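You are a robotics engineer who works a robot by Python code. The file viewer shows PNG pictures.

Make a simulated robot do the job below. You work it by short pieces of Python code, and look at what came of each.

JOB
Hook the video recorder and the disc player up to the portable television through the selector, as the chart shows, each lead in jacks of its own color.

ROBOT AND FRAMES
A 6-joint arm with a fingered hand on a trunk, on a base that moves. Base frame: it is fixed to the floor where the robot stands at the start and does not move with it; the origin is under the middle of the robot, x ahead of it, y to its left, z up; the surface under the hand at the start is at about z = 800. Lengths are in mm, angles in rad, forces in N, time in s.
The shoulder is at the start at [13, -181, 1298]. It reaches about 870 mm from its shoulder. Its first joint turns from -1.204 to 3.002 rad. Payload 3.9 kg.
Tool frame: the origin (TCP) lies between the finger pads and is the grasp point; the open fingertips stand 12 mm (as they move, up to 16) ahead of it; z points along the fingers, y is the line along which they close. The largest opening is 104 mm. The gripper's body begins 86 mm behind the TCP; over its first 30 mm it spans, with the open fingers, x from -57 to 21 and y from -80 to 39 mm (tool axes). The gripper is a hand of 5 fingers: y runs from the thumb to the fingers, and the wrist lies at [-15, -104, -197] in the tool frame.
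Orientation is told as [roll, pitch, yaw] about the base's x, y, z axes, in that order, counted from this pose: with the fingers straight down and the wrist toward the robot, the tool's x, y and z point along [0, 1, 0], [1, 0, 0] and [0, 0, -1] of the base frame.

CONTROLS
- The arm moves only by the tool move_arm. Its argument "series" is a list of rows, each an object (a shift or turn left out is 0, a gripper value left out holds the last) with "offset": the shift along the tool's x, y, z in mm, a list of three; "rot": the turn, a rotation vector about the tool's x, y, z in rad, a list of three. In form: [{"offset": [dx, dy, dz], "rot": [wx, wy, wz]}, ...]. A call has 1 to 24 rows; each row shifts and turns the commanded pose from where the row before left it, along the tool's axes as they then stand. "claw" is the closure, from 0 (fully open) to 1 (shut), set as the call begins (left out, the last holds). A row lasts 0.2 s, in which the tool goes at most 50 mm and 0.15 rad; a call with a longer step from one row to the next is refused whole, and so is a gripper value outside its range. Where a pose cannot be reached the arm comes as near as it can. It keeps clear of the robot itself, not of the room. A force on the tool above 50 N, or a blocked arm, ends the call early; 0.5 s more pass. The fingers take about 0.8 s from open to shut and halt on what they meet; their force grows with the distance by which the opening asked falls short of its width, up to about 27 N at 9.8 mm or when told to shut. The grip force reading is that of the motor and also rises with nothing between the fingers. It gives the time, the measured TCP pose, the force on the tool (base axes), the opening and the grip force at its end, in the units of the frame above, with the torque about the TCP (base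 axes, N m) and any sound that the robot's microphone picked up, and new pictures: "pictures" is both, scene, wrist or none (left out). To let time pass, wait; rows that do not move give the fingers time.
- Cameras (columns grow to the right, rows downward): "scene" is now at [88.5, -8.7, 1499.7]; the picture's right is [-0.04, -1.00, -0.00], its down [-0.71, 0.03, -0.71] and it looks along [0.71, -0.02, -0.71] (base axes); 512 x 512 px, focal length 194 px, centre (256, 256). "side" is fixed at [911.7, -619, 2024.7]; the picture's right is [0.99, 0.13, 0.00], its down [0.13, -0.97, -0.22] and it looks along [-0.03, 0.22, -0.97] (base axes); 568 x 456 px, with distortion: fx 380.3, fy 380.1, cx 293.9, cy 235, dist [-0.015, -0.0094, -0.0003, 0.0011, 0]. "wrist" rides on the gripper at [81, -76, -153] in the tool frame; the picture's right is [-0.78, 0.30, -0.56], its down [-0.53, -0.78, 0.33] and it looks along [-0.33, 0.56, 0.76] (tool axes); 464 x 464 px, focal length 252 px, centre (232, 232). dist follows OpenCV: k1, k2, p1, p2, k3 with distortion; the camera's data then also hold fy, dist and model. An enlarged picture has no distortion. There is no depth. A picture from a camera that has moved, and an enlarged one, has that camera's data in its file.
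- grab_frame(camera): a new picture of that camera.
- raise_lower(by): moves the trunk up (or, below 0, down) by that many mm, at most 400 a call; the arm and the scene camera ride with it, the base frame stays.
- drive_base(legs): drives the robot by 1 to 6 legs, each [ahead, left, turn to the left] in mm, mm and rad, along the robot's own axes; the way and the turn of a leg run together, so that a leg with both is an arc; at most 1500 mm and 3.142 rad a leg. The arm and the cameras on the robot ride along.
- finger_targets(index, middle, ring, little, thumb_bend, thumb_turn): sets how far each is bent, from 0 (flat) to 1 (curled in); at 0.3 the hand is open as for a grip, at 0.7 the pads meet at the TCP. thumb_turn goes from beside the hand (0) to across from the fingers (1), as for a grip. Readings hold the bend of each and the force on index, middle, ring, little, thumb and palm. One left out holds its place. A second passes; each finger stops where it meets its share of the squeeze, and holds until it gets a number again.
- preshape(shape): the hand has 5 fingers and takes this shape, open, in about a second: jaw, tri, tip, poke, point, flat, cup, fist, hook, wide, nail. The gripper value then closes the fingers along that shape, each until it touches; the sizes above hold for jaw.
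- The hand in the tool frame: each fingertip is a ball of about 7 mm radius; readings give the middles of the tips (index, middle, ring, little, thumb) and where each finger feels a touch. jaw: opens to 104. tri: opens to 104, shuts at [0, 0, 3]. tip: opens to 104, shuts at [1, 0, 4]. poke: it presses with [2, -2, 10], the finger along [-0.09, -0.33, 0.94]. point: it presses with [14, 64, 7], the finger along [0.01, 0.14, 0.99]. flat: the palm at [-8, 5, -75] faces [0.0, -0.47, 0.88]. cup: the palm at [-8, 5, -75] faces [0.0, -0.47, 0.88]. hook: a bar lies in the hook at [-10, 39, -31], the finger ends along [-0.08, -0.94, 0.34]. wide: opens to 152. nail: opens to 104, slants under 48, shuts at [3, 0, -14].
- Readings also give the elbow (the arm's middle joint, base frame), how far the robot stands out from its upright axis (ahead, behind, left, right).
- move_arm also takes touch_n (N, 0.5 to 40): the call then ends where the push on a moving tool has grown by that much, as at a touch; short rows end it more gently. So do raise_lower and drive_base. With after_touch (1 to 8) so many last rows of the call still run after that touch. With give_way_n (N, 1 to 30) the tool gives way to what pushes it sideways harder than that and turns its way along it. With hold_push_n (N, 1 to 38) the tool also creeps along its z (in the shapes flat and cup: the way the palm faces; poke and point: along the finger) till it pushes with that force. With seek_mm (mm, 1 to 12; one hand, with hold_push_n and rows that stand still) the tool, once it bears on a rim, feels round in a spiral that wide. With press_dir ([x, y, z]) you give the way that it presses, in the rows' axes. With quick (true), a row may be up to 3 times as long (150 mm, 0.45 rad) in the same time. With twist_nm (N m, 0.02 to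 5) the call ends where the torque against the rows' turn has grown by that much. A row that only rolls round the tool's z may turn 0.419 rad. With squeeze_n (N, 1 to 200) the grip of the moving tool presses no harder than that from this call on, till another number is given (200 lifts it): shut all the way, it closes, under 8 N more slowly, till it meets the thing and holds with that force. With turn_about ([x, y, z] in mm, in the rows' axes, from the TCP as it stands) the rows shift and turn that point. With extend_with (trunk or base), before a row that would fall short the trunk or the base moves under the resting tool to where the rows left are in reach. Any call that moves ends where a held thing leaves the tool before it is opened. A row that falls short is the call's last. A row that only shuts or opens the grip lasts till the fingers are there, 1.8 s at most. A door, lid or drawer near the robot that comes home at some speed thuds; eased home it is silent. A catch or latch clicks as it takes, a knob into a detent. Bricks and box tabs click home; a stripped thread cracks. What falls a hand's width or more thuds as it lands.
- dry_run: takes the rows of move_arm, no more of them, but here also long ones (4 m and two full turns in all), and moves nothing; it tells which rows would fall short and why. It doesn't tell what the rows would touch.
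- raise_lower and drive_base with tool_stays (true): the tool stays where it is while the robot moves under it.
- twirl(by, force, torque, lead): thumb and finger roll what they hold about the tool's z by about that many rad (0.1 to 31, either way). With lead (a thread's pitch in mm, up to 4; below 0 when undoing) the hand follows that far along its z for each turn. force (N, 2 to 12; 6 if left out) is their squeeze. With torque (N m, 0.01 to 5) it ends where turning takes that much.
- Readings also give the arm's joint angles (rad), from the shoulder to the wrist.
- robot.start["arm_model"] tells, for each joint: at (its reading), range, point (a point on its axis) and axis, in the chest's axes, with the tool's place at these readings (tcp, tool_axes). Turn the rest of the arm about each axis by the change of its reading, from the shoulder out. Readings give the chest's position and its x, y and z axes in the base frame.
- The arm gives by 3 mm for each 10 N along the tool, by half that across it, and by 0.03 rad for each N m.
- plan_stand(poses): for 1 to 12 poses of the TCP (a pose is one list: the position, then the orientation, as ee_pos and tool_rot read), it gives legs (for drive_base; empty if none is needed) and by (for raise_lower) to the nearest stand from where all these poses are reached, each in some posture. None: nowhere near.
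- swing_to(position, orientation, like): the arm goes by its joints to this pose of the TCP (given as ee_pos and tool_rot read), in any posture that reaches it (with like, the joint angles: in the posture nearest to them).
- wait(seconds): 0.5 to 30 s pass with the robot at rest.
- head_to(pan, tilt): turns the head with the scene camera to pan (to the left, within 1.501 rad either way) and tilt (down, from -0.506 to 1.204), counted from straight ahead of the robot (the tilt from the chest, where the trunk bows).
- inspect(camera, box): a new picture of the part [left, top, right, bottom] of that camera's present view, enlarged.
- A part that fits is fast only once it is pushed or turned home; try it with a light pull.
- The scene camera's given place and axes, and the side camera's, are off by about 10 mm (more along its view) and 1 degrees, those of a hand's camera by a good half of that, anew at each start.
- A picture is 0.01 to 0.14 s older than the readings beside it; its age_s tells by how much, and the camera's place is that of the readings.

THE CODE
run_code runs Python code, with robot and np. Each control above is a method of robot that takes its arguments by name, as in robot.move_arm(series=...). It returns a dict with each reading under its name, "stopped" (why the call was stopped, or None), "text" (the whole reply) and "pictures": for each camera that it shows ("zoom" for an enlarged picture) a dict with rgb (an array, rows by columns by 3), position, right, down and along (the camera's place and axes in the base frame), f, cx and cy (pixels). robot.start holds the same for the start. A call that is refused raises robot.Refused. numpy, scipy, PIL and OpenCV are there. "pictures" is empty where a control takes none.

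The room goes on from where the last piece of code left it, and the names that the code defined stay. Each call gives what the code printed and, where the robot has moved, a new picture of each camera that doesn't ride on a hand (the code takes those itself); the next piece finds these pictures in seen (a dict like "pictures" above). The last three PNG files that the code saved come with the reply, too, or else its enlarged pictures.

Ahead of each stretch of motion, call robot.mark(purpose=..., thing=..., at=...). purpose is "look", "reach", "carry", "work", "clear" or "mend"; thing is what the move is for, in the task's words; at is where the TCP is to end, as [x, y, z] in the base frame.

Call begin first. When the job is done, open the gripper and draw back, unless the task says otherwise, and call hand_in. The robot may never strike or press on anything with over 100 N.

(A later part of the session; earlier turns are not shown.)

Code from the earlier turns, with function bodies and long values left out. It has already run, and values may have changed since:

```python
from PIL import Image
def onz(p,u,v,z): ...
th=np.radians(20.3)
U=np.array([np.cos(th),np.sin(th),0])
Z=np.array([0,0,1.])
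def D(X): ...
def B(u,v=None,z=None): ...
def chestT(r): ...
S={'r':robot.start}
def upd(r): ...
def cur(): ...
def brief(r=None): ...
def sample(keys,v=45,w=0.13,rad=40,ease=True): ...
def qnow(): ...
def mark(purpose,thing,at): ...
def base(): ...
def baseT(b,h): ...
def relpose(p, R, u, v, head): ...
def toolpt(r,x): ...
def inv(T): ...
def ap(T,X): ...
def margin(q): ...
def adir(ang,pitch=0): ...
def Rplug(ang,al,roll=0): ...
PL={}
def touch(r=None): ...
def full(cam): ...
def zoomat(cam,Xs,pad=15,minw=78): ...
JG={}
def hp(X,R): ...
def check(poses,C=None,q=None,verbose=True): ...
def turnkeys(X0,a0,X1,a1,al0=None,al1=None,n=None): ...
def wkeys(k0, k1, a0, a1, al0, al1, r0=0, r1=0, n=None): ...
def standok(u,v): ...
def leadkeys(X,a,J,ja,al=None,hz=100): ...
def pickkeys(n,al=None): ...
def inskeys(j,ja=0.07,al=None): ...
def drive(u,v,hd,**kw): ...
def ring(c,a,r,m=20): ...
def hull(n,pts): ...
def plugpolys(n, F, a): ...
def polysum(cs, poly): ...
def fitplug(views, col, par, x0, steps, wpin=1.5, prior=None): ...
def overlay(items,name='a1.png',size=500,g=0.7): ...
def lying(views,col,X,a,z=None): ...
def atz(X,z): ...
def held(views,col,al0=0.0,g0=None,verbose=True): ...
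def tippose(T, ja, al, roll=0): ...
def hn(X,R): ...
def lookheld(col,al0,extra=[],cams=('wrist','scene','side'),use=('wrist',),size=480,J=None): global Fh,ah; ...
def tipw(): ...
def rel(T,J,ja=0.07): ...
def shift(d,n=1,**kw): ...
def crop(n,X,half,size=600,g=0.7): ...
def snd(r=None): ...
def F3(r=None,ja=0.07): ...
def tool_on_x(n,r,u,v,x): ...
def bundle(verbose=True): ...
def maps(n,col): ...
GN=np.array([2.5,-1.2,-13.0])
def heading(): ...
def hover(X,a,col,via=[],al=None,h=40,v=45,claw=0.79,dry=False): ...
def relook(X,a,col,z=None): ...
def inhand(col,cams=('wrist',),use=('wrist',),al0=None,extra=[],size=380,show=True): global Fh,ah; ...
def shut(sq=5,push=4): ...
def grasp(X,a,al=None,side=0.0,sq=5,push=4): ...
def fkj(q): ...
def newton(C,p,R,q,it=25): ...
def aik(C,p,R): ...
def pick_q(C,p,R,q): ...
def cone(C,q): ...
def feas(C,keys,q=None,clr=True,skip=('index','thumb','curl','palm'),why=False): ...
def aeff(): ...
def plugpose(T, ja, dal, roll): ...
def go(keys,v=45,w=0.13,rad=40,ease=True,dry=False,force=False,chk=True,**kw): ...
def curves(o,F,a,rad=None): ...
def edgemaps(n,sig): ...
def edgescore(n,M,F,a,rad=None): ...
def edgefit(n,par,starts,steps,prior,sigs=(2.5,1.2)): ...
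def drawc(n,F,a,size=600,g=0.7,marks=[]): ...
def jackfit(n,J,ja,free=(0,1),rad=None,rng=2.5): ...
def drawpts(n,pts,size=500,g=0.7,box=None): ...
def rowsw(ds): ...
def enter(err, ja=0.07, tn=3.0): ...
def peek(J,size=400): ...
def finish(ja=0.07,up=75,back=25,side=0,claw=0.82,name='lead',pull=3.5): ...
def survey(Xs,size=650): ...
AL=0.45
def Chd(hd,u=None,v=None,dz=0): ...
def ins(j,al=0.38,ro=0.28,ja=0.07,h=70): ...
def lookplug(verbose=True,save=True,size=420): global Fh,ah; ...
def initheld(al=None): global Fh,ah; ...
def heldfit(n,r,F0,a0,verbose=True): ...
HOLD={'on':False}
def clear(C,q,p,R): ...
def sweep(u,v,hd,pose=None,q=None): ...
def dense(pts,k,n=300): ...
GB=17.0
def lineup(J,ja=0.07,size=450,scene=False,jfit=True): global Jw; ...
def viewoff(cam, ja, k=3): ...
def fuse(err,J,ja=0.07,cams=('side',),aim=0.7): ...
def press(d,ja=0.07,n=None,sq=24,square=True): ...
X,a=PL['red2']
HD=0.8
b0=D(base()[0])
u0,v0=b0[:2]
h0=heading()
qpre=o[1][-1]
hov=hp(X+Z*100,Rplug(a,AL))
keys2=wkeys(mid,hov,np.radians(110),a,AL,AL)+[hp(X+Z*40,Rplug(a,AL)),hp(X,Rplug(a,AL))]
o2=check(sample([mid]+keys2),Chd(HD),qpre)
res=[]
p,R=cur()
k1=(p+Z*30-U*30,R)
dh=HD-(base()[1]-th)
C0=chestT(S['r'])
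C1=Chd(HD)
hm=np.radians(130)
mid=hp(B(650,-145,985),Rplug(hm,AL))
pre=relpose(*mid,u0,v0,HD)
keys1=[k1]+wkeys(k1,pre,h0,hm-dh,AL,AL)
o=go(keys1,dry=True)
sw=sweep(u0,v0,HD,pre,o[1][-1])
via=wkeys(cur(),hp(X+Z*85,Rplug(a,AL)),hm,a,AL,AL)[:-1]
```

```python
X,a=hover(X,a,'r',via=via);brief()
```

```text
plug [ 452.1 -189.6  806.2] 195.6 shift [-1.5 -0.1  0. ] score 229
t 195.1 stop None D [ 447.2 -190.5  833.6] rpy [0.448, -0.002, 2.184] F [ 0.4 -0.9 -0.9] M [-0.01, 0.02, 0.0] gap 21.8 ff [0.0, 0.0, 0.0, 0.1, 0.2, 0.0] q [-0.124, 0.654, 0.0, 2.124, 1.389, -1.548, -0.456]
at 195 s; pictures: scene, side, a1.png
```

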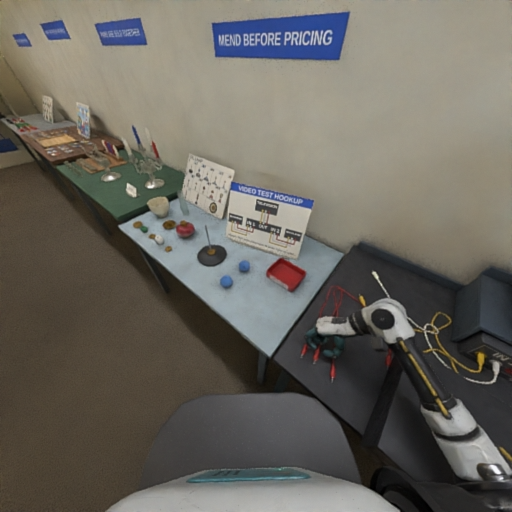

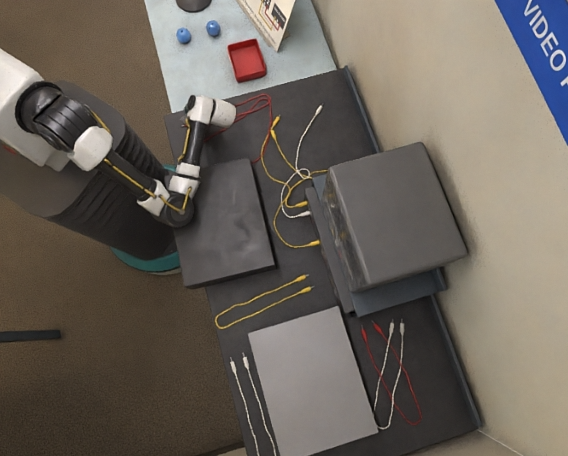

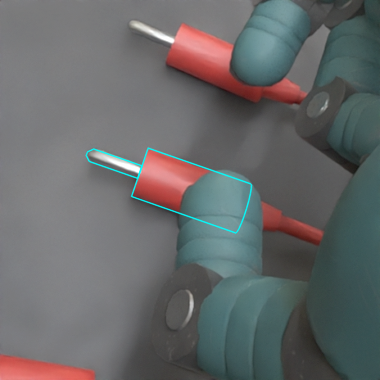

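```python
ok=grasp(X,a,side=1.0,sq=6);print(ok);initheld();brief()
if ok:
    lookplug()
```

```text
down G [ 454.4 -189.   814.8] [-0.8, -0.5, 4.6] ['touch: [[-2.1, 35.1, -12.8], -, -, -, -]']
CHECK height
False
t 197.8 stop None D [ 450.7 -188.7  802. ] rpy [0.454, -0.004, 2.193] F [-0.9 -0.2  4.6] M [0.13, 0.06, 0.02] gap 20.8 ff [5.2, 0.0, 0.0, 0.1, 0.1, 0.0] q [-0.108, 0.564, 0.0, 2.025, 1.321, -1.588, -0.557]
at 198 s; pictures: scene, side
```

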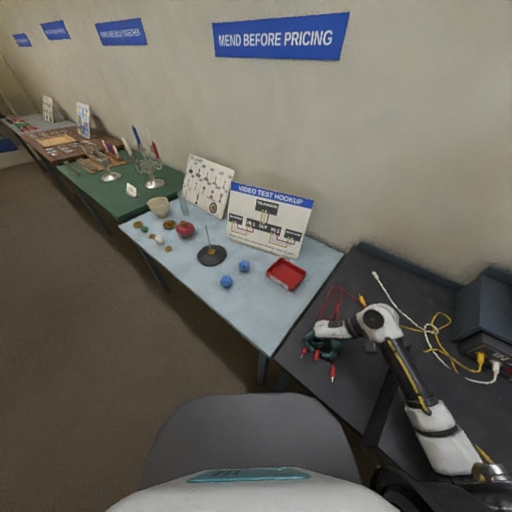

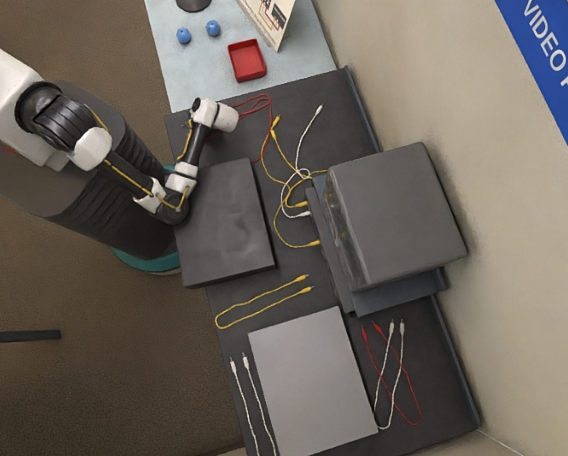

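```python
nw=zoomat('wrist',[X,X+adir(a)*25,X-adir(a)*20,PL['red1'][0]],pad=40)
ns=zoomat('scene',[X],pad=5,minw=60)
overlay([(nw,[],[]),(ns,[],[])],size=520);print(S['r']['text'])
```

```text
t: 197.8
ee_pos: [488.2, -20.6, 802.0]
tool_rot: [0.454, -0.004, 2.193]
force: [-0.8, -0.5, 4.6]
mean force: [-0.58, -0.45, 6.49]
moment: [0.13, 0.06, 0.02]
finger_gap: 20.8
finger_force: 0.1
shape: nail
bend: [0.72, 0.93, 0.95, 0.96, 0.5, 1.0]
finger forces: [5.2, 0.0, 0.0, 0.1, 0.1, 0.0]
fingertips: [[1.9, 18.4, -13.0], [-8.5, -4.1, -47.1], [-24.5, -7.5, -54.9], [-36.3, -7.8, -62.3], [1.9, -18.9, -15.0]]
touch: [[-2.1, 35.1, -12.8], -, -, -, -]
joint angles: [-0.108, 0.564, 0.0, 2.025, 1.321, -1.588, -0.557]
elbow: [510.0, -339.4, 966.7]
joints allow a turn about the tool's z of: [1.222, -0.524]
trunk travel left (down, up): [-352.0, 105.0]
robot x, y, heading: [180.1, -194.9, 1.135]
stands out: [382.0, 298.0, 297.0, 433.0]
chest position: [173.9, -220.1, 1247.7]
chest axes: [[0.4201, 0.907, -0.0302], [-0.9074, 0.4203, 0.0028], [0.0152, 0.0263, 0.9995]]
head pan, tilt: [-0.037, 0.775]
at 198 s; pictures: a1.png
```

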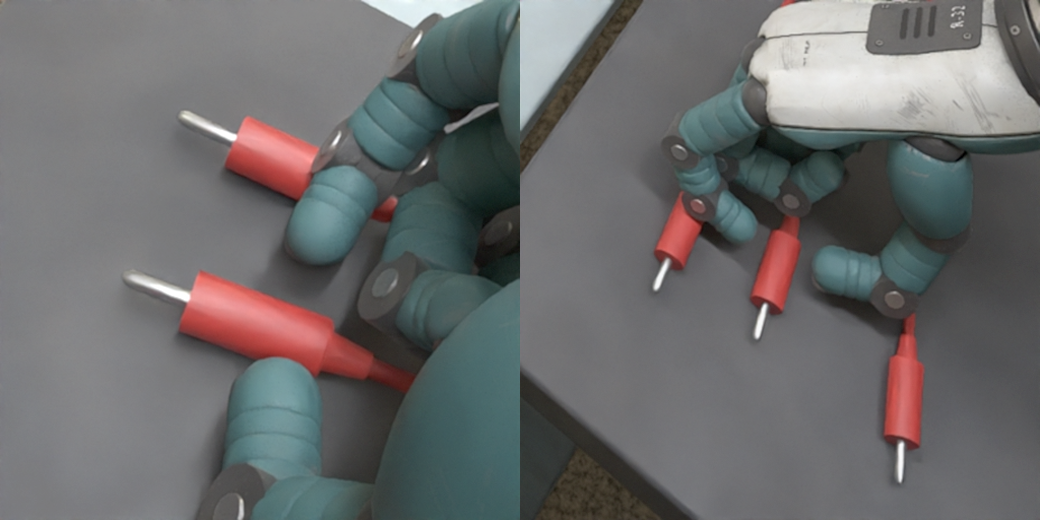

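```python
l=adir(a+np.pi/2)
r=upd(robot.move_arm(series=rowsw([Z*2.5+l*1.5+adir(a)*1,l*2.0+adir(a)*1,0*l,-Z*3,-Z*3]),claw=0.84));print(r['fingertips'],r['force'],touch(),D(toolpt(r,GN)).round(1))
r=upd(robot.move_arm(series=[{}]*4,hold_push_n=4,press_dir=[float(x) for x in cur()[1].T@(-Z)]));print('down G',D(toolpt(r,GN)).round(1),r['force'],touch(),r['finger forces'])
nw=zoomat('wrist',[X,X+adir(a)*25,X-adir(a)*20,PL['red1'][0]],pad=40)
ns=zoomat('scene',[X],pad=5,minw=60)
overlay([(nw,[],[]),(ns,[],[])],size=420)
```

```text
[[2.1, 15.2, -14.3], [-8.5, -4.1, -47.1], [-24.5, -7.5, -54.9], [-36.3, -7.8, -62.3], [1.6, -15.3, -15.1]] [0.1, 0.1, 1.0] [] [ 452.1 -193.   811.4]
down G [ 451.4 -193.8  807.5] [1.2, -0.4, 0.9] ['touch: [-, -, -, -, [-2.5, -19.3, -7.4]]'] [0.1, 0.0, 0.1, 0.1, 1.2, 0.0]
at 200 s; pictures: scene, side, a1.png
```

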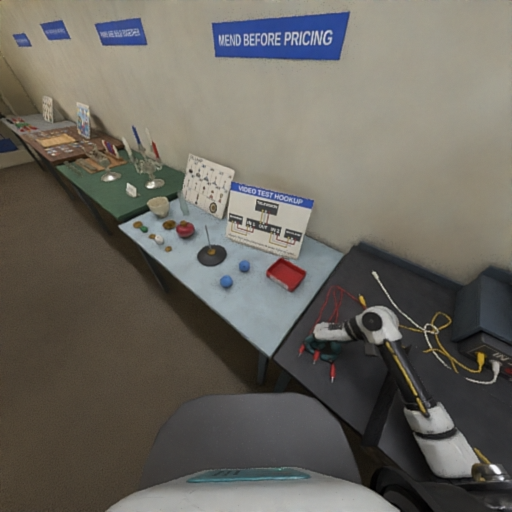

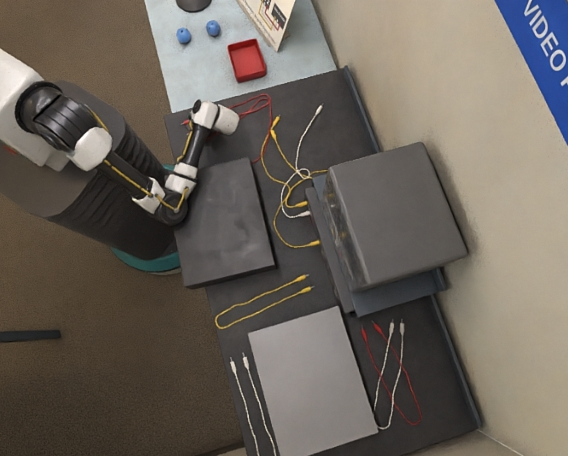

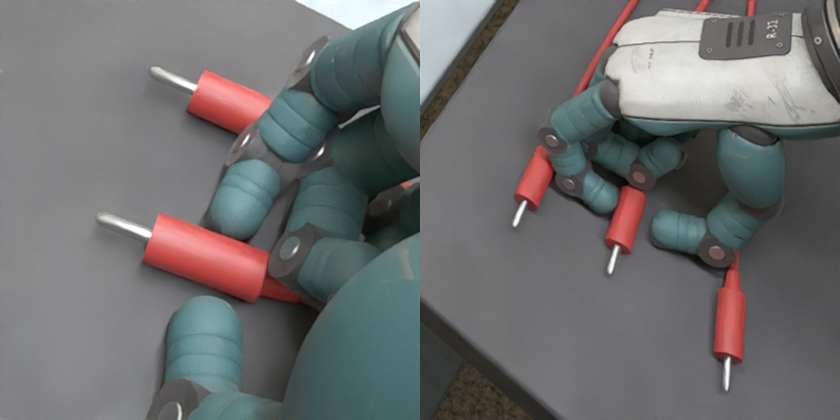

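```python
r=upd(robot.move_arm(series=rowsw([-l*1.5,-l*1.2,0*l,0*l]),claw=1.0,hold_push_n=4,squeeze_n=6,press_dir=[float(x) for x in cur()[1].T@(-Z)]))
print('shut G',D(toolpt(r,GN)).round(1),'gap',r['finger_gap'],r['finger forces'],touch(),r['force']);initheld();lookplug();
```

```text
shut G [ 452.1 -191.   805.9] gap 8.4 [5.7, 0.1, 0.1, 0.0, 5.8, 0.0] ['touch: [[2.3, 6.2, -12.0], -, -, -, [2.2, -7.1, -12.5]]'] [-0.6, -0.1, 3.9]
held [18.6]: ahead 14.7 off [-1.2  1.5  2.8] al 23.6 yaw -2.4
at 202 s; pictures: scene, side, a1.png
```

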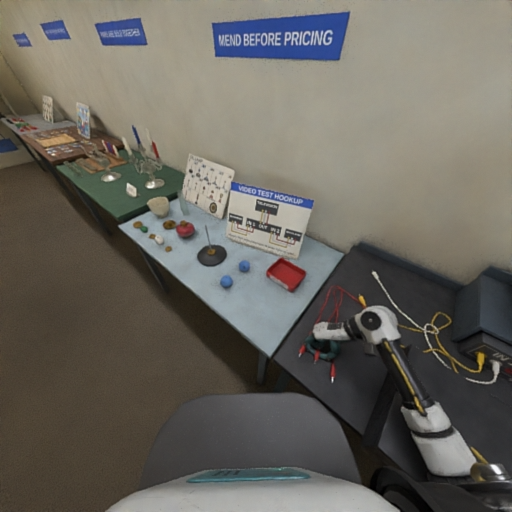

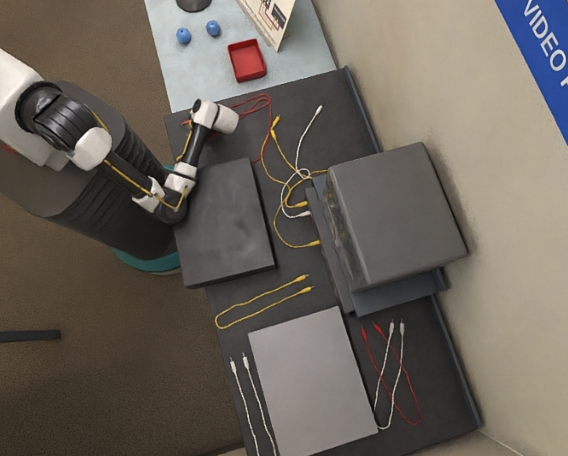

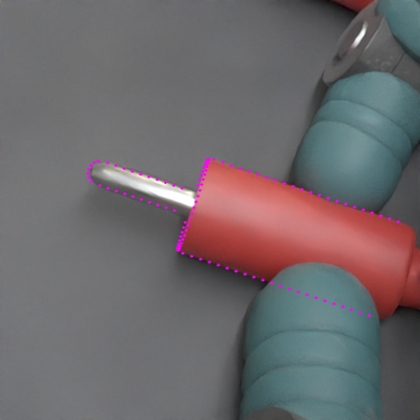

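```python
HOLD['on']=True;J=JG['i1R'];ja=0.07;SU=adir(ja)
for hd in (0.15,0.25,0.35,0.45): print(hd,feas(Chd(hd),ins('i1R',0.41),why=True),feas(Chd(hd),ins('i1R',0.41),why=True,clr=False))
p,R=cur();up=(p+Z*90+U*10,R);res=[]
H2=0.25;dh=H2-(base()[1]-th);u0,v0=D(base()[0])[:2];C1=Chd(H2)
def postpose(pp,u,v,hd):
    M=baseT(B(u,v,0),th+hd)@inv(baseT(*base()));return ap(M,pp[0]),M[:3,:3]@pp[1]
tgt=plugpose(J-SU*30+Z*75,ja,0,0.28)
for hm in (70,90,110,130):
  for um in (600,640,680):
    for vm in (-240,-190,-140):
        mid=hp(B(um,vm,965),Rplug(np.radians(hm),AL))
        m1,Q=feas(chestT(S['r']),[up]+wkeys(up,mid,a,np.radians(hm),AL,AL),qnow())
        if m1<0.15: continue
        po=postpose(mid,u0,v0,H2)
        m2,Q2=feas(C1,wkeys(po,tgt,np.radians(hm)+dh,ja,AL,aeff(),0,0.28),Q[-1])
        res.append((round(min(m1,m2),2),round(m1,2),round(m2,2),hm,um,vm,D(po[0]).round()))
res.sort(key=lambda x:-x[0])
for r_ in res[:12]: print(r_)
```

```text
0.15 (-0.16, 'plug-sel') (0.43, 'lim')
0.25 (-0.16, 'plug-sel') (0.4, 'lim')
0.35 (-0.16, 'plug-sel') (0.43, 'lim')
0.45 (-0.16, 'plug-sel') (0.41, 'sing')
(np.float64(0.34), np.float64(0.34), np.float64(0.39), 110, 680, -140, array([ 655., -444.,  952.]))
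(np.float64(0.34), np.float64(0.34), np.float64(0.39), 130, 640, -140, array([ 620., -424.,  952.]))
(np.float64(0.34), np.float64(0.34), np.float64(0.39), 130, 680, -190, array([ 629., -487.,  952.]))
(np.float64(0.34), np.float64(0.34), np.float64(0.39), 130, 680, -140, array([ 654., -444.,  952.]))
(np.float64(0.29), np.float64(0.29), np.float64(0.39), 90, 680, -190, array([ 631., -488.,  952.]))
(np.float64(0.29), np.float64(0.29), np.float64(0.39), 110, 640, -140, array([ 621., -424.,  952.]))
(np.float64(0.26), np.float64(0.26), np.float64(0.39), 70, 680, -240, array([ 606., -532.,  952.]))
(np.float64(0.26), np.float64(0.26), np.float64(0.39), 130, 600, -140, array([ 585., -403.,  952.]))
(np.float64(0.25), np.float64(0.25), np.float64(0.39), 110, 680, -190, array([ 630., -487.,  952.]))
(np.float64(0.2), np.float64(0.2), np.float64(0.39), 90, 640, -190, array([ 597., -468.,  952.]))
(np.float64(0.19), np.float64(0.19), np.float64(0.36), 110, 600, -140, array([ 586., -404.,  952.]))
at 202 s; pictures: none, as the robot has not moved
```

```python
hm=np.radians(105);mid=hp(B(665,-155,965),Rplug(hm,AL));keys=[up]+wkeys(up,mid,a,hm,AL,AL)
o=go(keys,dry=True);sw=sweep(u0,v0,H2,mid,o[1][-1]);print(sw);assert o[0]<1 and sw[0]>25
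mark('carry','red lead',plugpose(J-SU*17,ja,0,0.28)[0])
p,R=cur();go([(p+Z*25,R)]+keys,v=35,w=0.12,rad=25);print(S['r']['finger forces'],snd())
assert S['r']['finger forces'][0]>2
drive(u0,v0,H2);brief();lookplug();
```

```text
n 15 err 0 margin 0.31 maxdq 0.14 end [ 0.01  0.75  0.    2.16  0.53 -1.26  1.09] | clear [('plug-desk', 19, 0), ('upper-rec', 25, 0), ('curl-desk', 26, 0), ('thumb-desk', 28, 0), ('index-desk', 29, 0)]
  min cone 0.29
(57, ('upper', 'rec'), np.float64(0.0))
[2.6, 0.0, 0.1, 0.1, 2.8, 0.0] []
base [  99. -249.] 0.255 stopped in leg 1: the held thing left the tool; the commanded pose is now the measured one
t 209.4 stop stopped in leg 1: the held thing left the tool; the commanded pose is now the measured one D [ 636.5 -447.1  951.7] rpy [0.454, -0.001, 0.098] F [-0.3  1.1 -0.5] M [-0.01, 0.01, 0.0] gap 0.0 ff [0.0, 0.0, 0.0, 0.0, 0.0, 0.0] q [0.007, 0.744, 0.0, 2.18, 0.525, -1.274, 1.084]
heard thud
held [12.9]: ahead 19.2 off [-0.3  5.3  3.2] al 4.3 yaw 0.9
at 209 s; pictures: scene, side, a1.png
```

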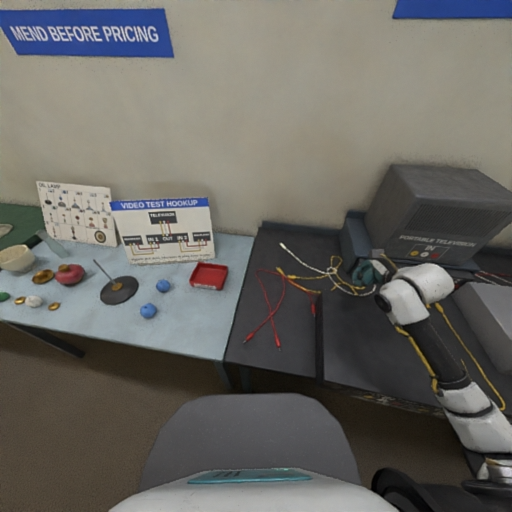

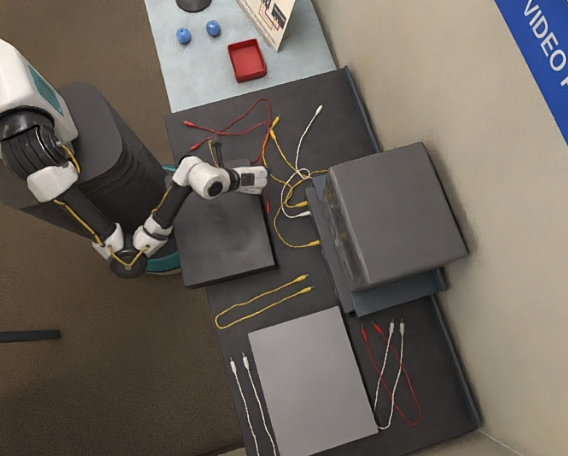

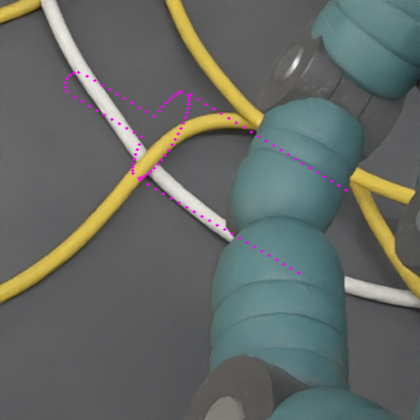

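```python
HOLD['on']=False
nd=zoomat('side',[B(420,-130,806),B(930,-130,806),B(420,-420,806),B(800,-620,806)],pad=8)
overlay([(nd,[],[])],size=750,name='a1.png')
nw=full('wrist');nd2=zoomat('side',[B(650,-510,806)],pad=5)
overlay([(nw,[],[]),(nd2,[],[])],size=520,name='a2.png')
```

```text
at 209 s; pictures: a1.png, a2.png
```

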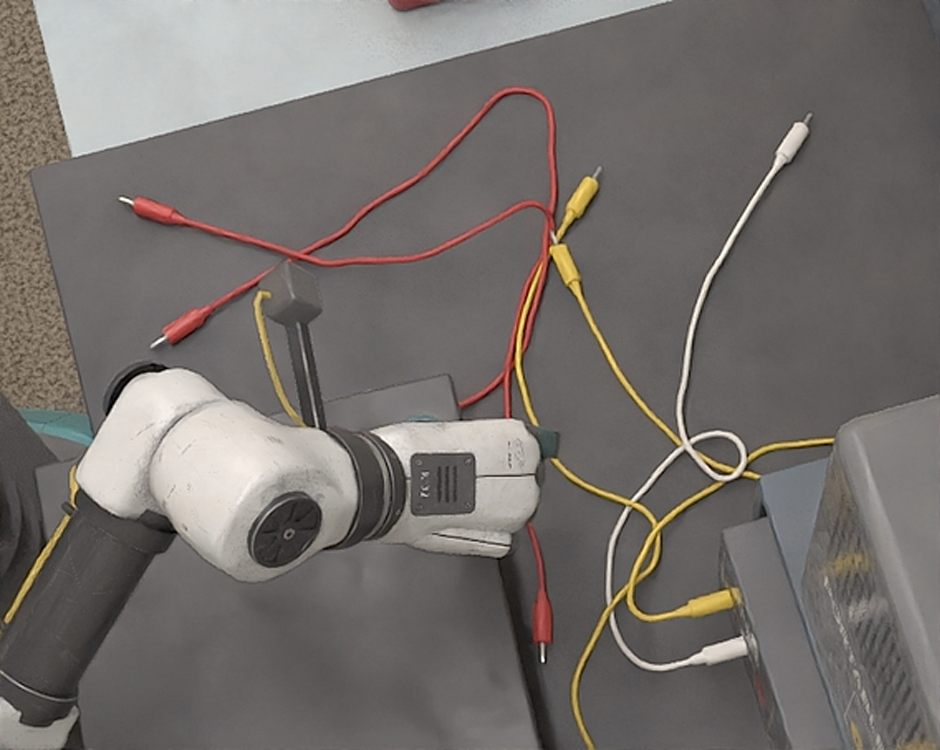

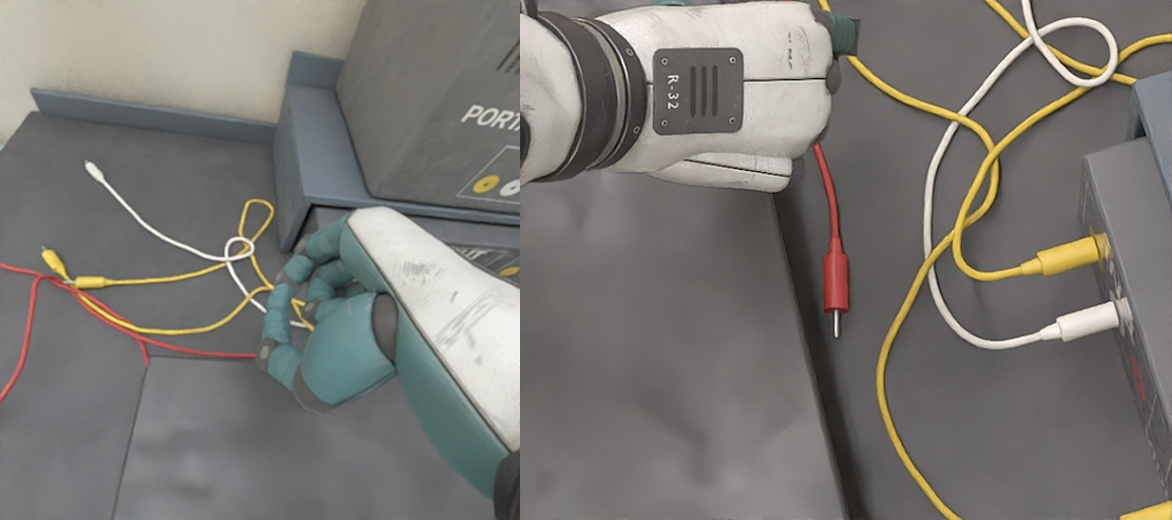

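```python
import linecache
ks=[k for k in linecache.cache if not k.startswith('/')];print(len(ks),ks[:3],ks[-2:])
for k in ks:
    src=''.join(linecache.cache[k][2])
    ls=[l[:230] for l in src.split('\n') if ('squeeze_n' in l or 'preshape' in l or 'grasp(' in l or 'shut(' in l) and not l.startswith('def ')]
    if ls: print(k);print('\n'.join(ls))
```

```text
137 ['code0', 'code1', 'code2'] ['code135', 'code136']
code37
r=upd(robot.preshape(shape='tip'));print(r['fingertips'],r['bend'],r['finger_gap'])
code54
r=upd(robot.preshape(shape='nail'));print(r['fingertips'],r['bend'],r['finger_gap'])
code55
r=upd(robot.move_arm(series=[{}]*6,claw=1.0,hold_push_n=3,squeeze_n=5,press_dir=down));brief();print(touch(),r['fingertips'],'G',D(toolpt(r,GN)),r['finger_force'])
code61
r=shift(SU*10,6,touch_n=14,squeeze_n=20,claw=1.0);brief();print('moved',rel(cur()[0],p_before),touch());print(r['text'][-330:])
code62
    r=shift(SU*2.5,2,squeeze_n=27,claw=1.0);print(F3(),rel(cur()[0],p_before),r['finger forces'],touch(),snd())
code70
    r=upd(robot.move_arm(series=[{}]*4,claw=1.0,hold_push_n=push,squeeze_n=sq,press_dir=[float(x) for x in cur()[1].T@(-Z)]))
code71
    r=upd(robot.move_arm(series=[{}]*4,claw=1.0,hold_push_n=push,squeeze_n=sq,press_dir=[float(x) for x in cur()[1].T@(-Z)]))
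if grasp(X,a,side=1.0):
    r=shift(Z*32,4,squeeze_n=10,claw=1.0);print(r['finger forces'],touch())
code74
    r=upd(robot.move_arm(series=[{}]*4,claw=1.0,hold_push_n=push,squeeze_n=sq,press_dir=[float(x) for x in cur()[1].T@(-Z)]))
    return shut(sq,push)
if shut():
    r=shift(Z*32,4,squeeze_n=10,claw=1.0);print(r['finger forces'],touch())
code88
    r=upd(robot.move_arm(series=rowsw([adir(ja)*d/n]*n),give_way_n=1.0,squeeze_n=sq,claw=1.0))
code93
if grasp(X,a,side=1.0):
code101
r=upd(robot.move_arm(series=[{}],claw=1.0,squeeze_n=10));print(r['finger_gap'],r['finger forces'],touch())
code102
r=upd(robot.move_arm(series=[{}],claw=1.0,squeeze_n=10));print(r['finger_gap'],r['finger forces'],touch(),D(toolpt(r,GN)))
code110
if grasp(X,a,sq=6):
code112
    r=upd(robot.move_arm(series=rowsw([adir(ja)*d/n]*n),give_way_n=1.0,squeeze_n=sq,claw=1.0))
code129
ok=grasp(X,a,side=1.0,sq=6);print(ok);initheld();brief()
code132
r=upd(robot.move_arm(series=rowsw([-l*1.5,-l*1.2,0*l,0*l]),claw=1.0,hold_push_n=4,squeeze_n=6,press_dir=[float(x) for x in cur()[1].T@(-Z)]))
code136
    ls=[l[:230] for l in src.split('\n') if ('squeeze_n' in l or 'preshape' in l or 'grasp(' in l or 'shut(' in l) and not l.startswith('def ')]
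at 209 s; pictures: none, as the robot has not moved
```

```python
ns=zoomat('scene',[B(420,-130,806),B(780,-130,806),B(420,-400,806),B(700,-420,806)],pad=4)
overlay([(ns,[],[])],size=800,name='a1.png',g=0.8)
nd=zoomat('side',[B(640,-200,803),B(760,-200,803),B(680,-400,803)],pad=3)
overlay([(nd,[],[])],size=800,name='a2.png',g=0.8)
nw=zoomat('wrist',[B(560,-200,803),B(760,-200,803),B(660,-430,803)],pad=10)
overlay([(nw,[],[])],size=800,name='a3.png',g=0.8)
```

```text
at 209 s; pictures: a1.png, a2.png, a3.png
```

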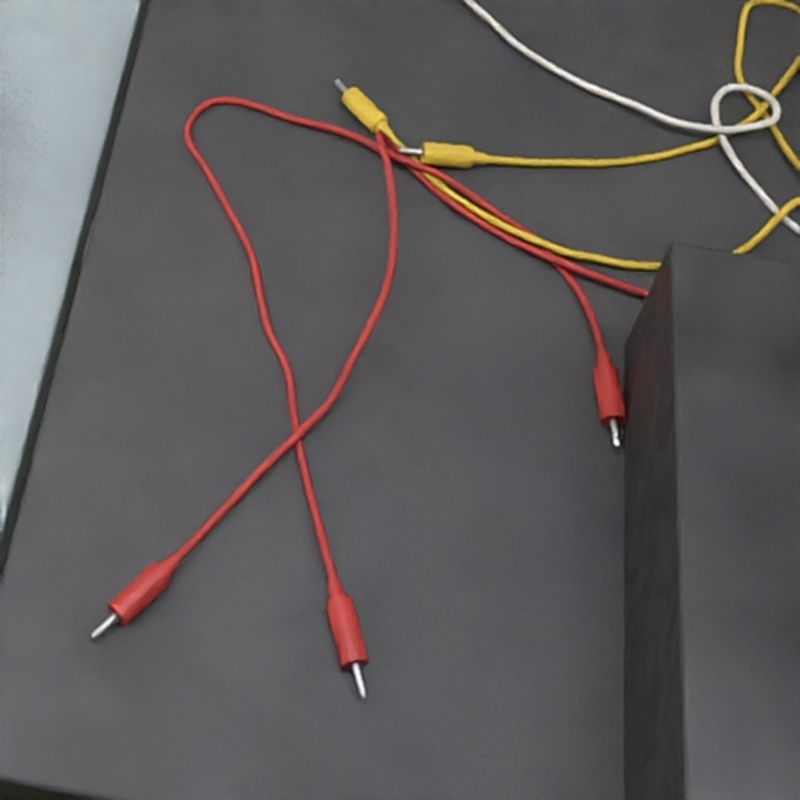

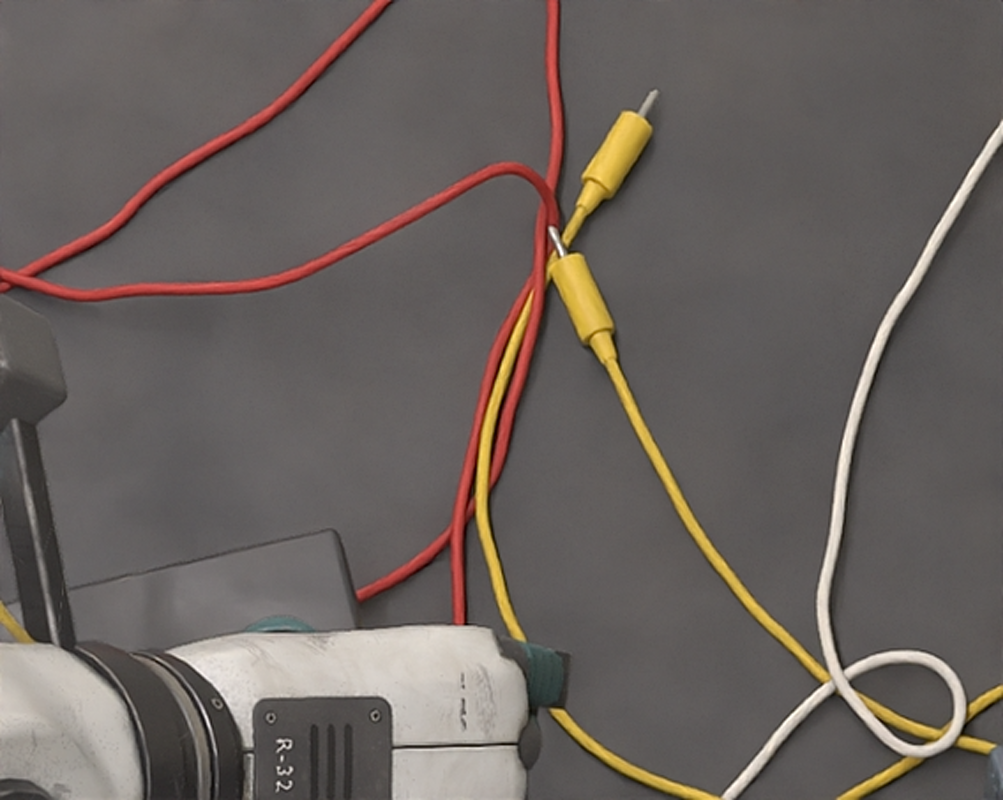

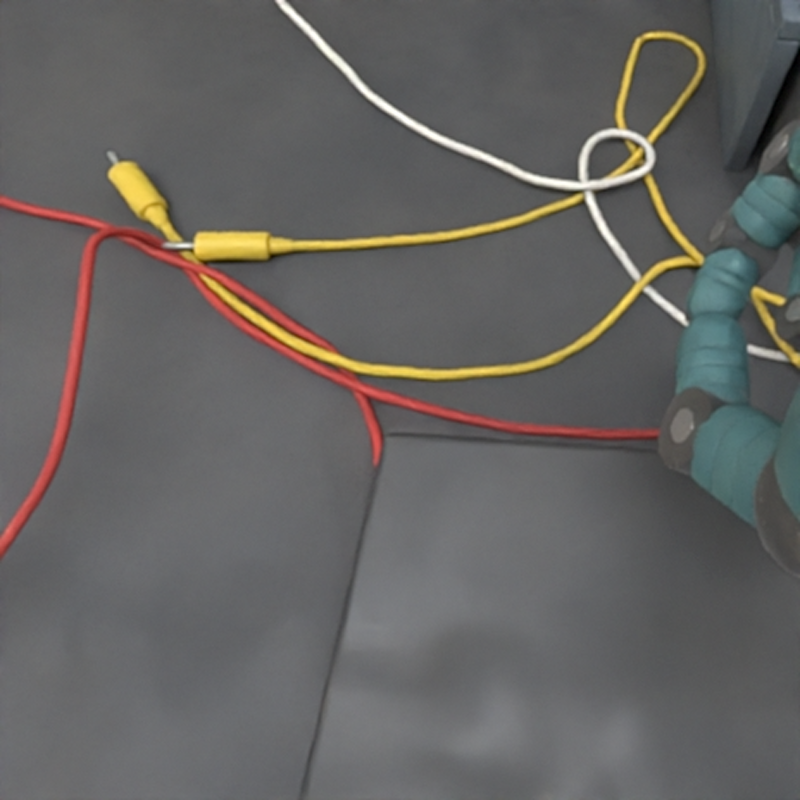

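```python
k=800/512
tip=onz(ns,93/k,637/k,806);rear=onz(ns,160/k,574/k,806);d=D(tip-rear);a=np.arctan2(d[1],d[0]);X=atz(tip-adir(a)*31,806.2)
nd=zoomat('side',[X],pad=5);ns2=zoomat('scene',[X],pad=5)
X,a,s=lying([nd,ns2],'r',X,a);print(D(X).round(1),np.degrees(a),s);PL['red1']=(X,a)
overlay([(n,[(X+GB*adir(a),adir(a))],[]) for n in (nd,ns2)],size=380)
for (u,v) in [(99,-249),(60,-200),(85,-170),(80,-280),(40,-240),(20,-180)]:
  for hd in (0.25,0.35,0.45,0.55):
    print((u,v),standok(u,v),hd,[feas(Chd(hd,u,v,dz),pickkeys('red1'),why=True) for dz in (0,50)],[feas(Chd(hd,u,v,dz),ins('i1R',0.41),why=True,clr=False) for dz in (0,50)])
```

```text
[ 438.3 -159.   806.2] 147.23972907110291 852.3548045328798
(99, -249) True 0.25 [(-1, 'path'), (-1, 'path')] [(0.4, 'lim'), (0.53, 'lim')]
(99, -249) True 0.35 [(0.05, 'lim'), (0.1, 'lim')] [(0.43, 'lim'), (0.54, 'lim')]
(99, -249) True 0.45 [(0.14, 'lim'), (0.25, 'lim')] [(0.37, 'sing'), (0.63, 'lim')]
(99, -249) True 0.55 [(0.12, 'lim'), (0.23, 'lim')] [(-1, 'start'), (-1, 'start')]
(60, -200) True 0.25 [(0.07, 'lim'), (0.21, 'lim')] [(0.4, 'lim'), (0.06, 'lim')]
(60, -200) True 0.35 [(0.18, 'lim'), (0.3, 'lim')] [(0.55, 'lim'), (0.32, 'lim')]
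(60, -200) True 0.45 [(0.22, 'lim'), (0.33, 'lim')] [(0.61, 'sing'), (0.48, 'lim')]
(60, -200) True 0.55 [(0.15, 'lim'), (0.27, 'lim')] [(-1, 'start'), (0.36, 'sing')]
(85, -170) True 0.25 [(0.09, 'lim'), (0.22, 'lim')] [(0.54, 'lim'), (0.3, 'lim')]
(85, -170) True 0.35 [(0.18, 'lim'), (0.29, 'lim')] [(0.61, 'lim'), (0.47, 'lim')]
(85, -170) True 0.45 [(0.11, 'lim'), (0.23, 'lim')] [(-1, 'start'), (0.59, 'sing')]
(85, -170) True 0.55 [(0.06, 'lim'), (0.18, 'lim')] [(-1, 'start'), (-1, 'start')]
(80, -280) True 0.25 [(-1, 'start'), (-1, 'path')] [(0.39, 'lim'), (0.53, 'lim')]
(80, -280) True 0.35 [(-1, 'path'), (0.04, 'lim')] [(0.38, 'lim'), (0.51, 'lim')]
(80, -280) True 0.45 [(0.13, 'lim'), (0.17, 'lim')] [(0.45, 'lim'), (0.54, 'lim')]
(80, -280) True 0.55 [(0.23, 'lim'), (0.32, 'lim')] [(-1, 'start'), (0.53, 'sing')]
(40, -240) True 0.25 [(0.09, 'lim'), (0.15, 'lim')] [(0.29, 'lim'), (-1, 'path')]
(40, -240) True 0.35 [(0.15, 'lim'), (0.28, 'lim')] [(0.47, 'lim'), (0.2, 'lim')]
(40, -240) True 0.45 [(0.25, 'lim'), (0.37, 'lim')] [(0.53, 'lim'), (0.4, 'lim')]
(40, -240) True 0.55 [(0.26, 'lim'), (0.37, 'lim')] [(0.36, 'sing'), (0.54, 'lim')]
(20, -180) True 0.25 [(0.14, 'lim'), (0.26, 'lim')] [(-1, 'path'), (-1, 'path')]
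(20, -180) True 0.35 [(0.27, 'lim'), (0.36, 'lim')] [(-1, 'path'), (-1, 'path')]
(20, -180) True 0.45 [(0.32, 'lim'), (0.38, 'wrist-rec')] [(0.16, 'lim'), (-1, 'path')]
(20, -180) True 0.55 [(0.26, 'lim'), (0.37, 'lim')] [(0.37, 'lim'), (-1, 'path')]
at 209 s; pictures: a1.png
```

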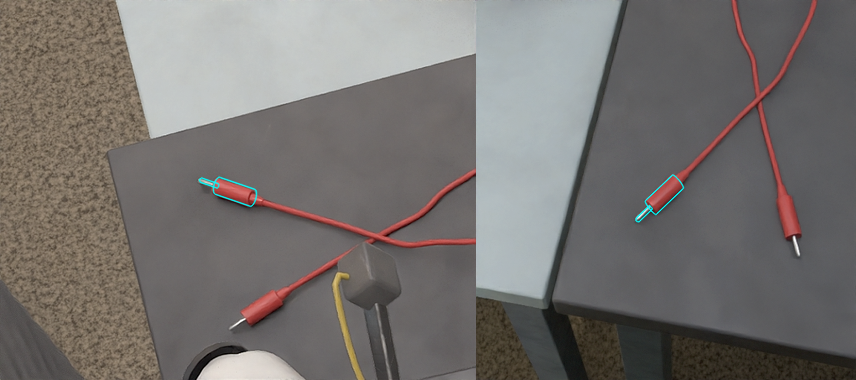

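```python
initheld();HOLD['on']=False
def route(C,ks,q=None,verbose=False):
    # dense test of a key path from a chest pose; returns margin, cone, worst clearance
    if q is None:
        so=[s for s in aik(C,*ks[0]) if s[5]<0]
        if not so: return None
        q=so[-1]
    e,Q,w=check(sample(ks,v=45,w=0.13,rad=30),C,q,verbose=verbose);w=[x for x in w if x[0][0] not in ('index','thumb','curl','palm','plug')]
    return round(e,1),round(min(margin(x) for x in Q),2),round(min(cone(C,x) for x in Q),2),w[0][0],int(w[0][1][0])
def carry_keys(X,a,J,ja=0.07,mid=None,hm=None,ro=0.28,h=100,hj=75):
    k0=hp(X,Rplug(a,AL));up=hp(X+Z*h,Rplug(a,AL));tg=plugpose(J-adir(ja)*25+Z*hj,ja,0,ro)
    if mid is None: ks=wkeys(up,tg,a,ja,AL,aeff(),0,ro)
    else:
        m=hp(mid,Rplug(hm,AL));ks=wkeys(up,m,a,hm,AL,AL)+wkeys(m,tg,hm,ja,AL,aeff(),0,ro)
    return [k0,up]+ks+[plugpose(J-adir(ja)*17,ja,0,ro)]
for st in [(50,-225,0.45,0),(50,-225,0.45,40),(40,-240,0.5,0),(40,-240,0.5,40),(30,-210,0.48,0)]:
    C=Chd(st[2],st[0],st[1],st[3])
    print(st,route(C,carry_keys(X,a,J)),route(C,carry_keys(X,a,J,mid=B(620,-300,950),hm=np.radians(90))))
print([D(k[0]).round() for k in carry_keys(X,a,J)])
```

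```text
(50, -225, 0.45, 0) (0, np.float64(0.29), np.float64(0.29), ('neck', 'rec'), 44) (0, np.float64(0.28), np.float64(0.29), ('neck', 'rec'), 44)
(50, -225, 0.45, 40) (0, np.float64(0.37), np.float64(0.35), ('neck', 'rec'), 44) (0, np.float64(0.37), np.float64(0.35), ('neck', 'rec'), 44)
(40, -240, 0.5, 0) (0, np.float64(0.3), np.float64(0.25), ('neck', 'rec'), 44) (0, np.float64(0.3), np.float64(0.24), ('neck', 'rec'), 44)
(40, -240, 0.5, 40) (0, np.float64(0.39), np.float64(0.32), ('neck', 'rec'), 44) (0, np.float64(0.38), np.float64(0.32), ('neck', 'rec'), 44)
(30, -210, 0.48, 0) (0, np.float64(0.31), np.float64(0.27), ('neck', 'rec'), 44) (0, np.float64(0.3), np.float64(0.26), ('neck', 'rec'), 44)
[array([ 436., -156.,  793.]), array([ 436., -156.,  893.]), array([ 496., -192.,  894.]), array([ 551., -238.,  895.]), array([ 601., -293.,  896.]), array([ 642., -355.,  897.]), array([ 675., -419.,  899.]), array([ 698., -485.,  900.]), array([ 713., -549.,  902.]), array([ 721., -610.,  904.]), array([ 729., -610.,  829.])]
at 209 s; pictures: none, as the robot has not moved
```

```python
print(sweep(50,-225,0.45))
mark('mend','red lead',X)
drive(50,-225,0.45)
h0=heading();via=wkeys(cur(),hp(X+Z*85,Rplug(a,AL)),h0,a,AL,AL)[:-1]
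via=[(k[0]+Z*12,k[1]) for k in via]
hover(X,a,'r',via=via,dry=True)
X,a=hover(X,a,'r',via=via);brief()
```

```text
(68, ('curl', 'rec'), np.float64(0.7))
base [  52. -224.] 0.448 None
n 10 err 0 margin 0.28 maxdq 0.15 end [ 0.01  0.08  0.    2.09  0.73 -1.6  -0.17] | clear []
  min cone 0.29
plug [ 441.9 -159.   806.2] 147.4 shift [-3. -2.  0.] score 214
t 213.7 stop None D [ 436.1 -156.3  833. ] rpy [0.451, -0.002, 1.355] F [0.3 1.  0. ] M [0.0, -0.01, 0.03] gap 21.7 ff [0.0, 0.1, 0.0, 0.1, 0.0, 0.1] q [0.005, 0.068, 0.0, 2.103, 0.717, -1.609, -0.178]
at 214 s; pictures: scene, side, a1.png
```

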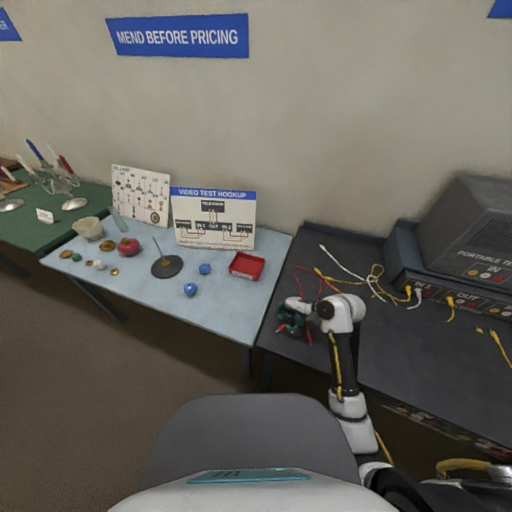

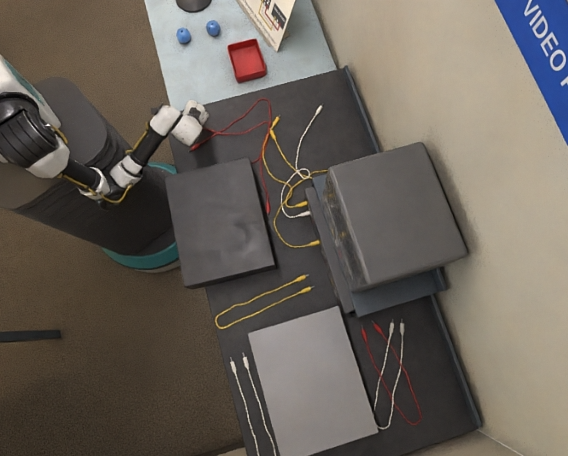

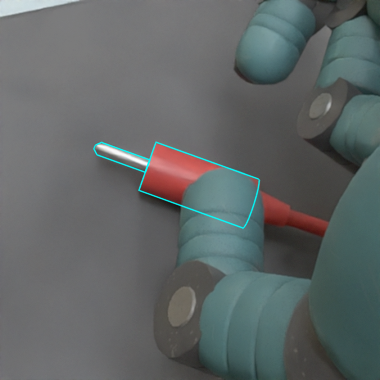

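```python
def gstat(tag='',r=None):
    r=r or S['r'];ft=np.array(r['fingertips']);t=[l for l in r['text'].split('\n') if l.startswith('touch')]
    print(tag,'t',r['t'],'gap',r['finger_gap'],'ff',r['finger forces'][0],r['finger forces'][4],'mot',r['finger_force'],'tips',ft[0],ft[4],t,r['bend'][0],r['bend'][4])
ok=grasp(X,a,side=0.0,sq=6,push=3);gstat('shut');initheld()
if ok:
    n0=lookplug(save=False)
    mark('carry','red lead',plugpose(J-SU*17,ja,0,0.28)[0])
    r=shift(Z*12,2);gstat('lift');n1=lookplug(save=False)
    r=upd(robot.wait(seconds=1.5));gstat('wait');n2=lookplug()
    Image.fromarray(np.hstack([drawpts(n,[],400) for n in (n0,n1,n2)])).save('a2.png')
```

```text
down G [ 440.9 -158.4  807.2] [1.1, -0.9, 1.0] ['touch: [-, -, -, -, [-1.6, -20.6, -7.2]]']
shut G [ 441.2 -159.7  805.6] gap 7.6 [5.2, 0.1, 0.0, 0.0, 4.8, 0.0] ['touch: [[1.5, 5.8, -11.5], -, -, -, [2.4, -7.7, -13.4]]'] [0.0, -0.6, 2.5]
shut t 218.7 gap 7.6 ff 5.2 4.8 mot 5.0 tips [  4.4  10.  -14. ] [  2.9 -13.2 -14.7] ['touch: [[1.5, 5.8, -11.5], -, -, -, [2.4, -7.7, -13.4]]'] 0.75 0.5
held [19.4]: ahead 17.3 off [-1.2  2.   2.9] al 22.9 yaw -2.3
lift t 219.6 gap 7.6 ff 2.9 2.9 mot 3.0 tips [  3.4   9.4 -13.3] [  2.9 -13.2 -14.7] ['touch: [[3.6, 4.1, -12.8], -, -, -, [2.1, -7.2, -13.7]]'] 0.74 0.5
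held [19.8]: ahead 17.0 off [-1.2  1.2  3. ] al 23.1 yaw -2.0
wait t 221.1 gap 7.7 ff 2.9 2.8 mot 3.4 tips [  3.4   9.4 -13.3] [  2.9 -13.2 -14.7] ['touch: [[2.8, 6.2, -12.2], -, -, -, [1.0, -6.4, -13.5]]'] 0.74 0.5
held [19.7]: ahead 17.1 off [-1.3  1.2  3.2] al 23.0 yaw -2.2
at 221 s; pictures: scene, side, a1.png, a2.png
```

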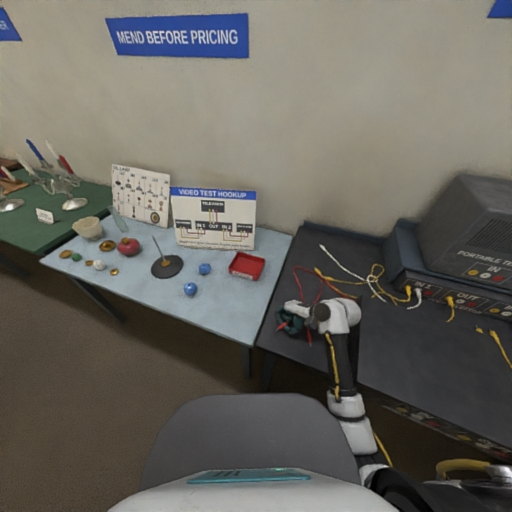

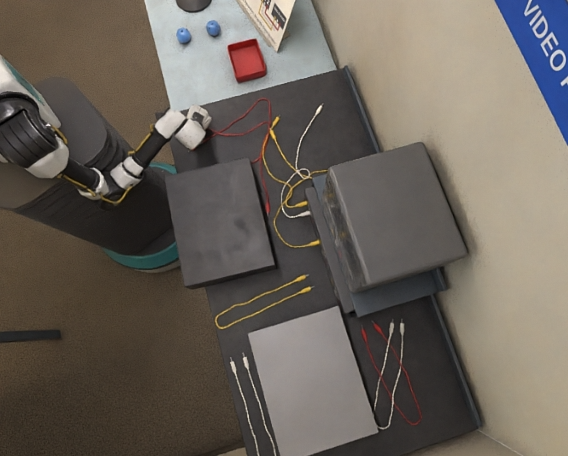

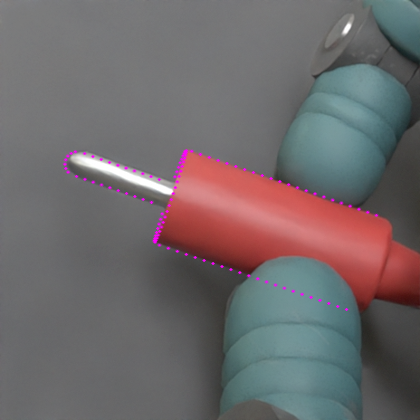

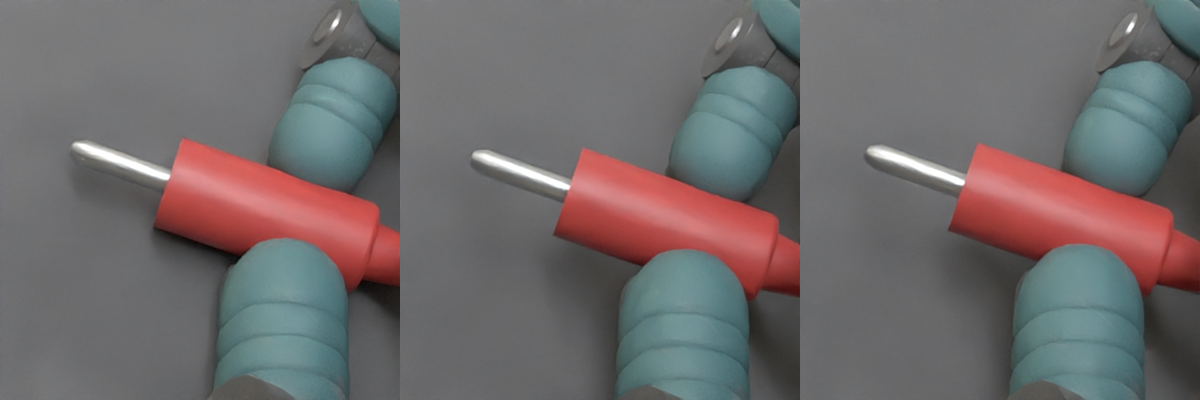

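```python
r=upd(robot.move_arm(series=[{}]*3,claw=1.0,squeeze_n=12));gstat('12');n1=lookplug(save=False)
r=upd(robot.wait(seconds=1.0));gstat('wait');n2=lookplug(save=False)
Image.fromarray(np.hstack([drawpts(n,[],400) for n in (n1,n2)])).save('a2.png')
```

```text
12 t 222.4 gap 6.4 ff 4.4 4.5 mot 5.1 tips [  4.    9.  -13.8] [  2.9 -13.2 -14.7] ['touch: [[2.8, 4.5, -13.0], -, -, -, [3.2, -8.2, -14.4]]'] 0.75 0.5
held [19.3]: ahead 17.7 off [-1.2  0.1  3. ] al 22.5 yaw -0.9
wait t 223.6 gap 6.4 ff 4.5 4.5 mot 5.6 tips [  4.    9.  -13.8] [  2.9 -13.2 -14.7] ['touch: [[3.5, 4.8, -13.0], -, -, -, [2.7, -7.9, -14.0]]'] 0.75 0.5
held [19.7]: ahead 17.7 off [-1.3  0.2  3.1] al 22.5 yaw -1.0
at 224 s; pictures: scene, side, a2.png
```

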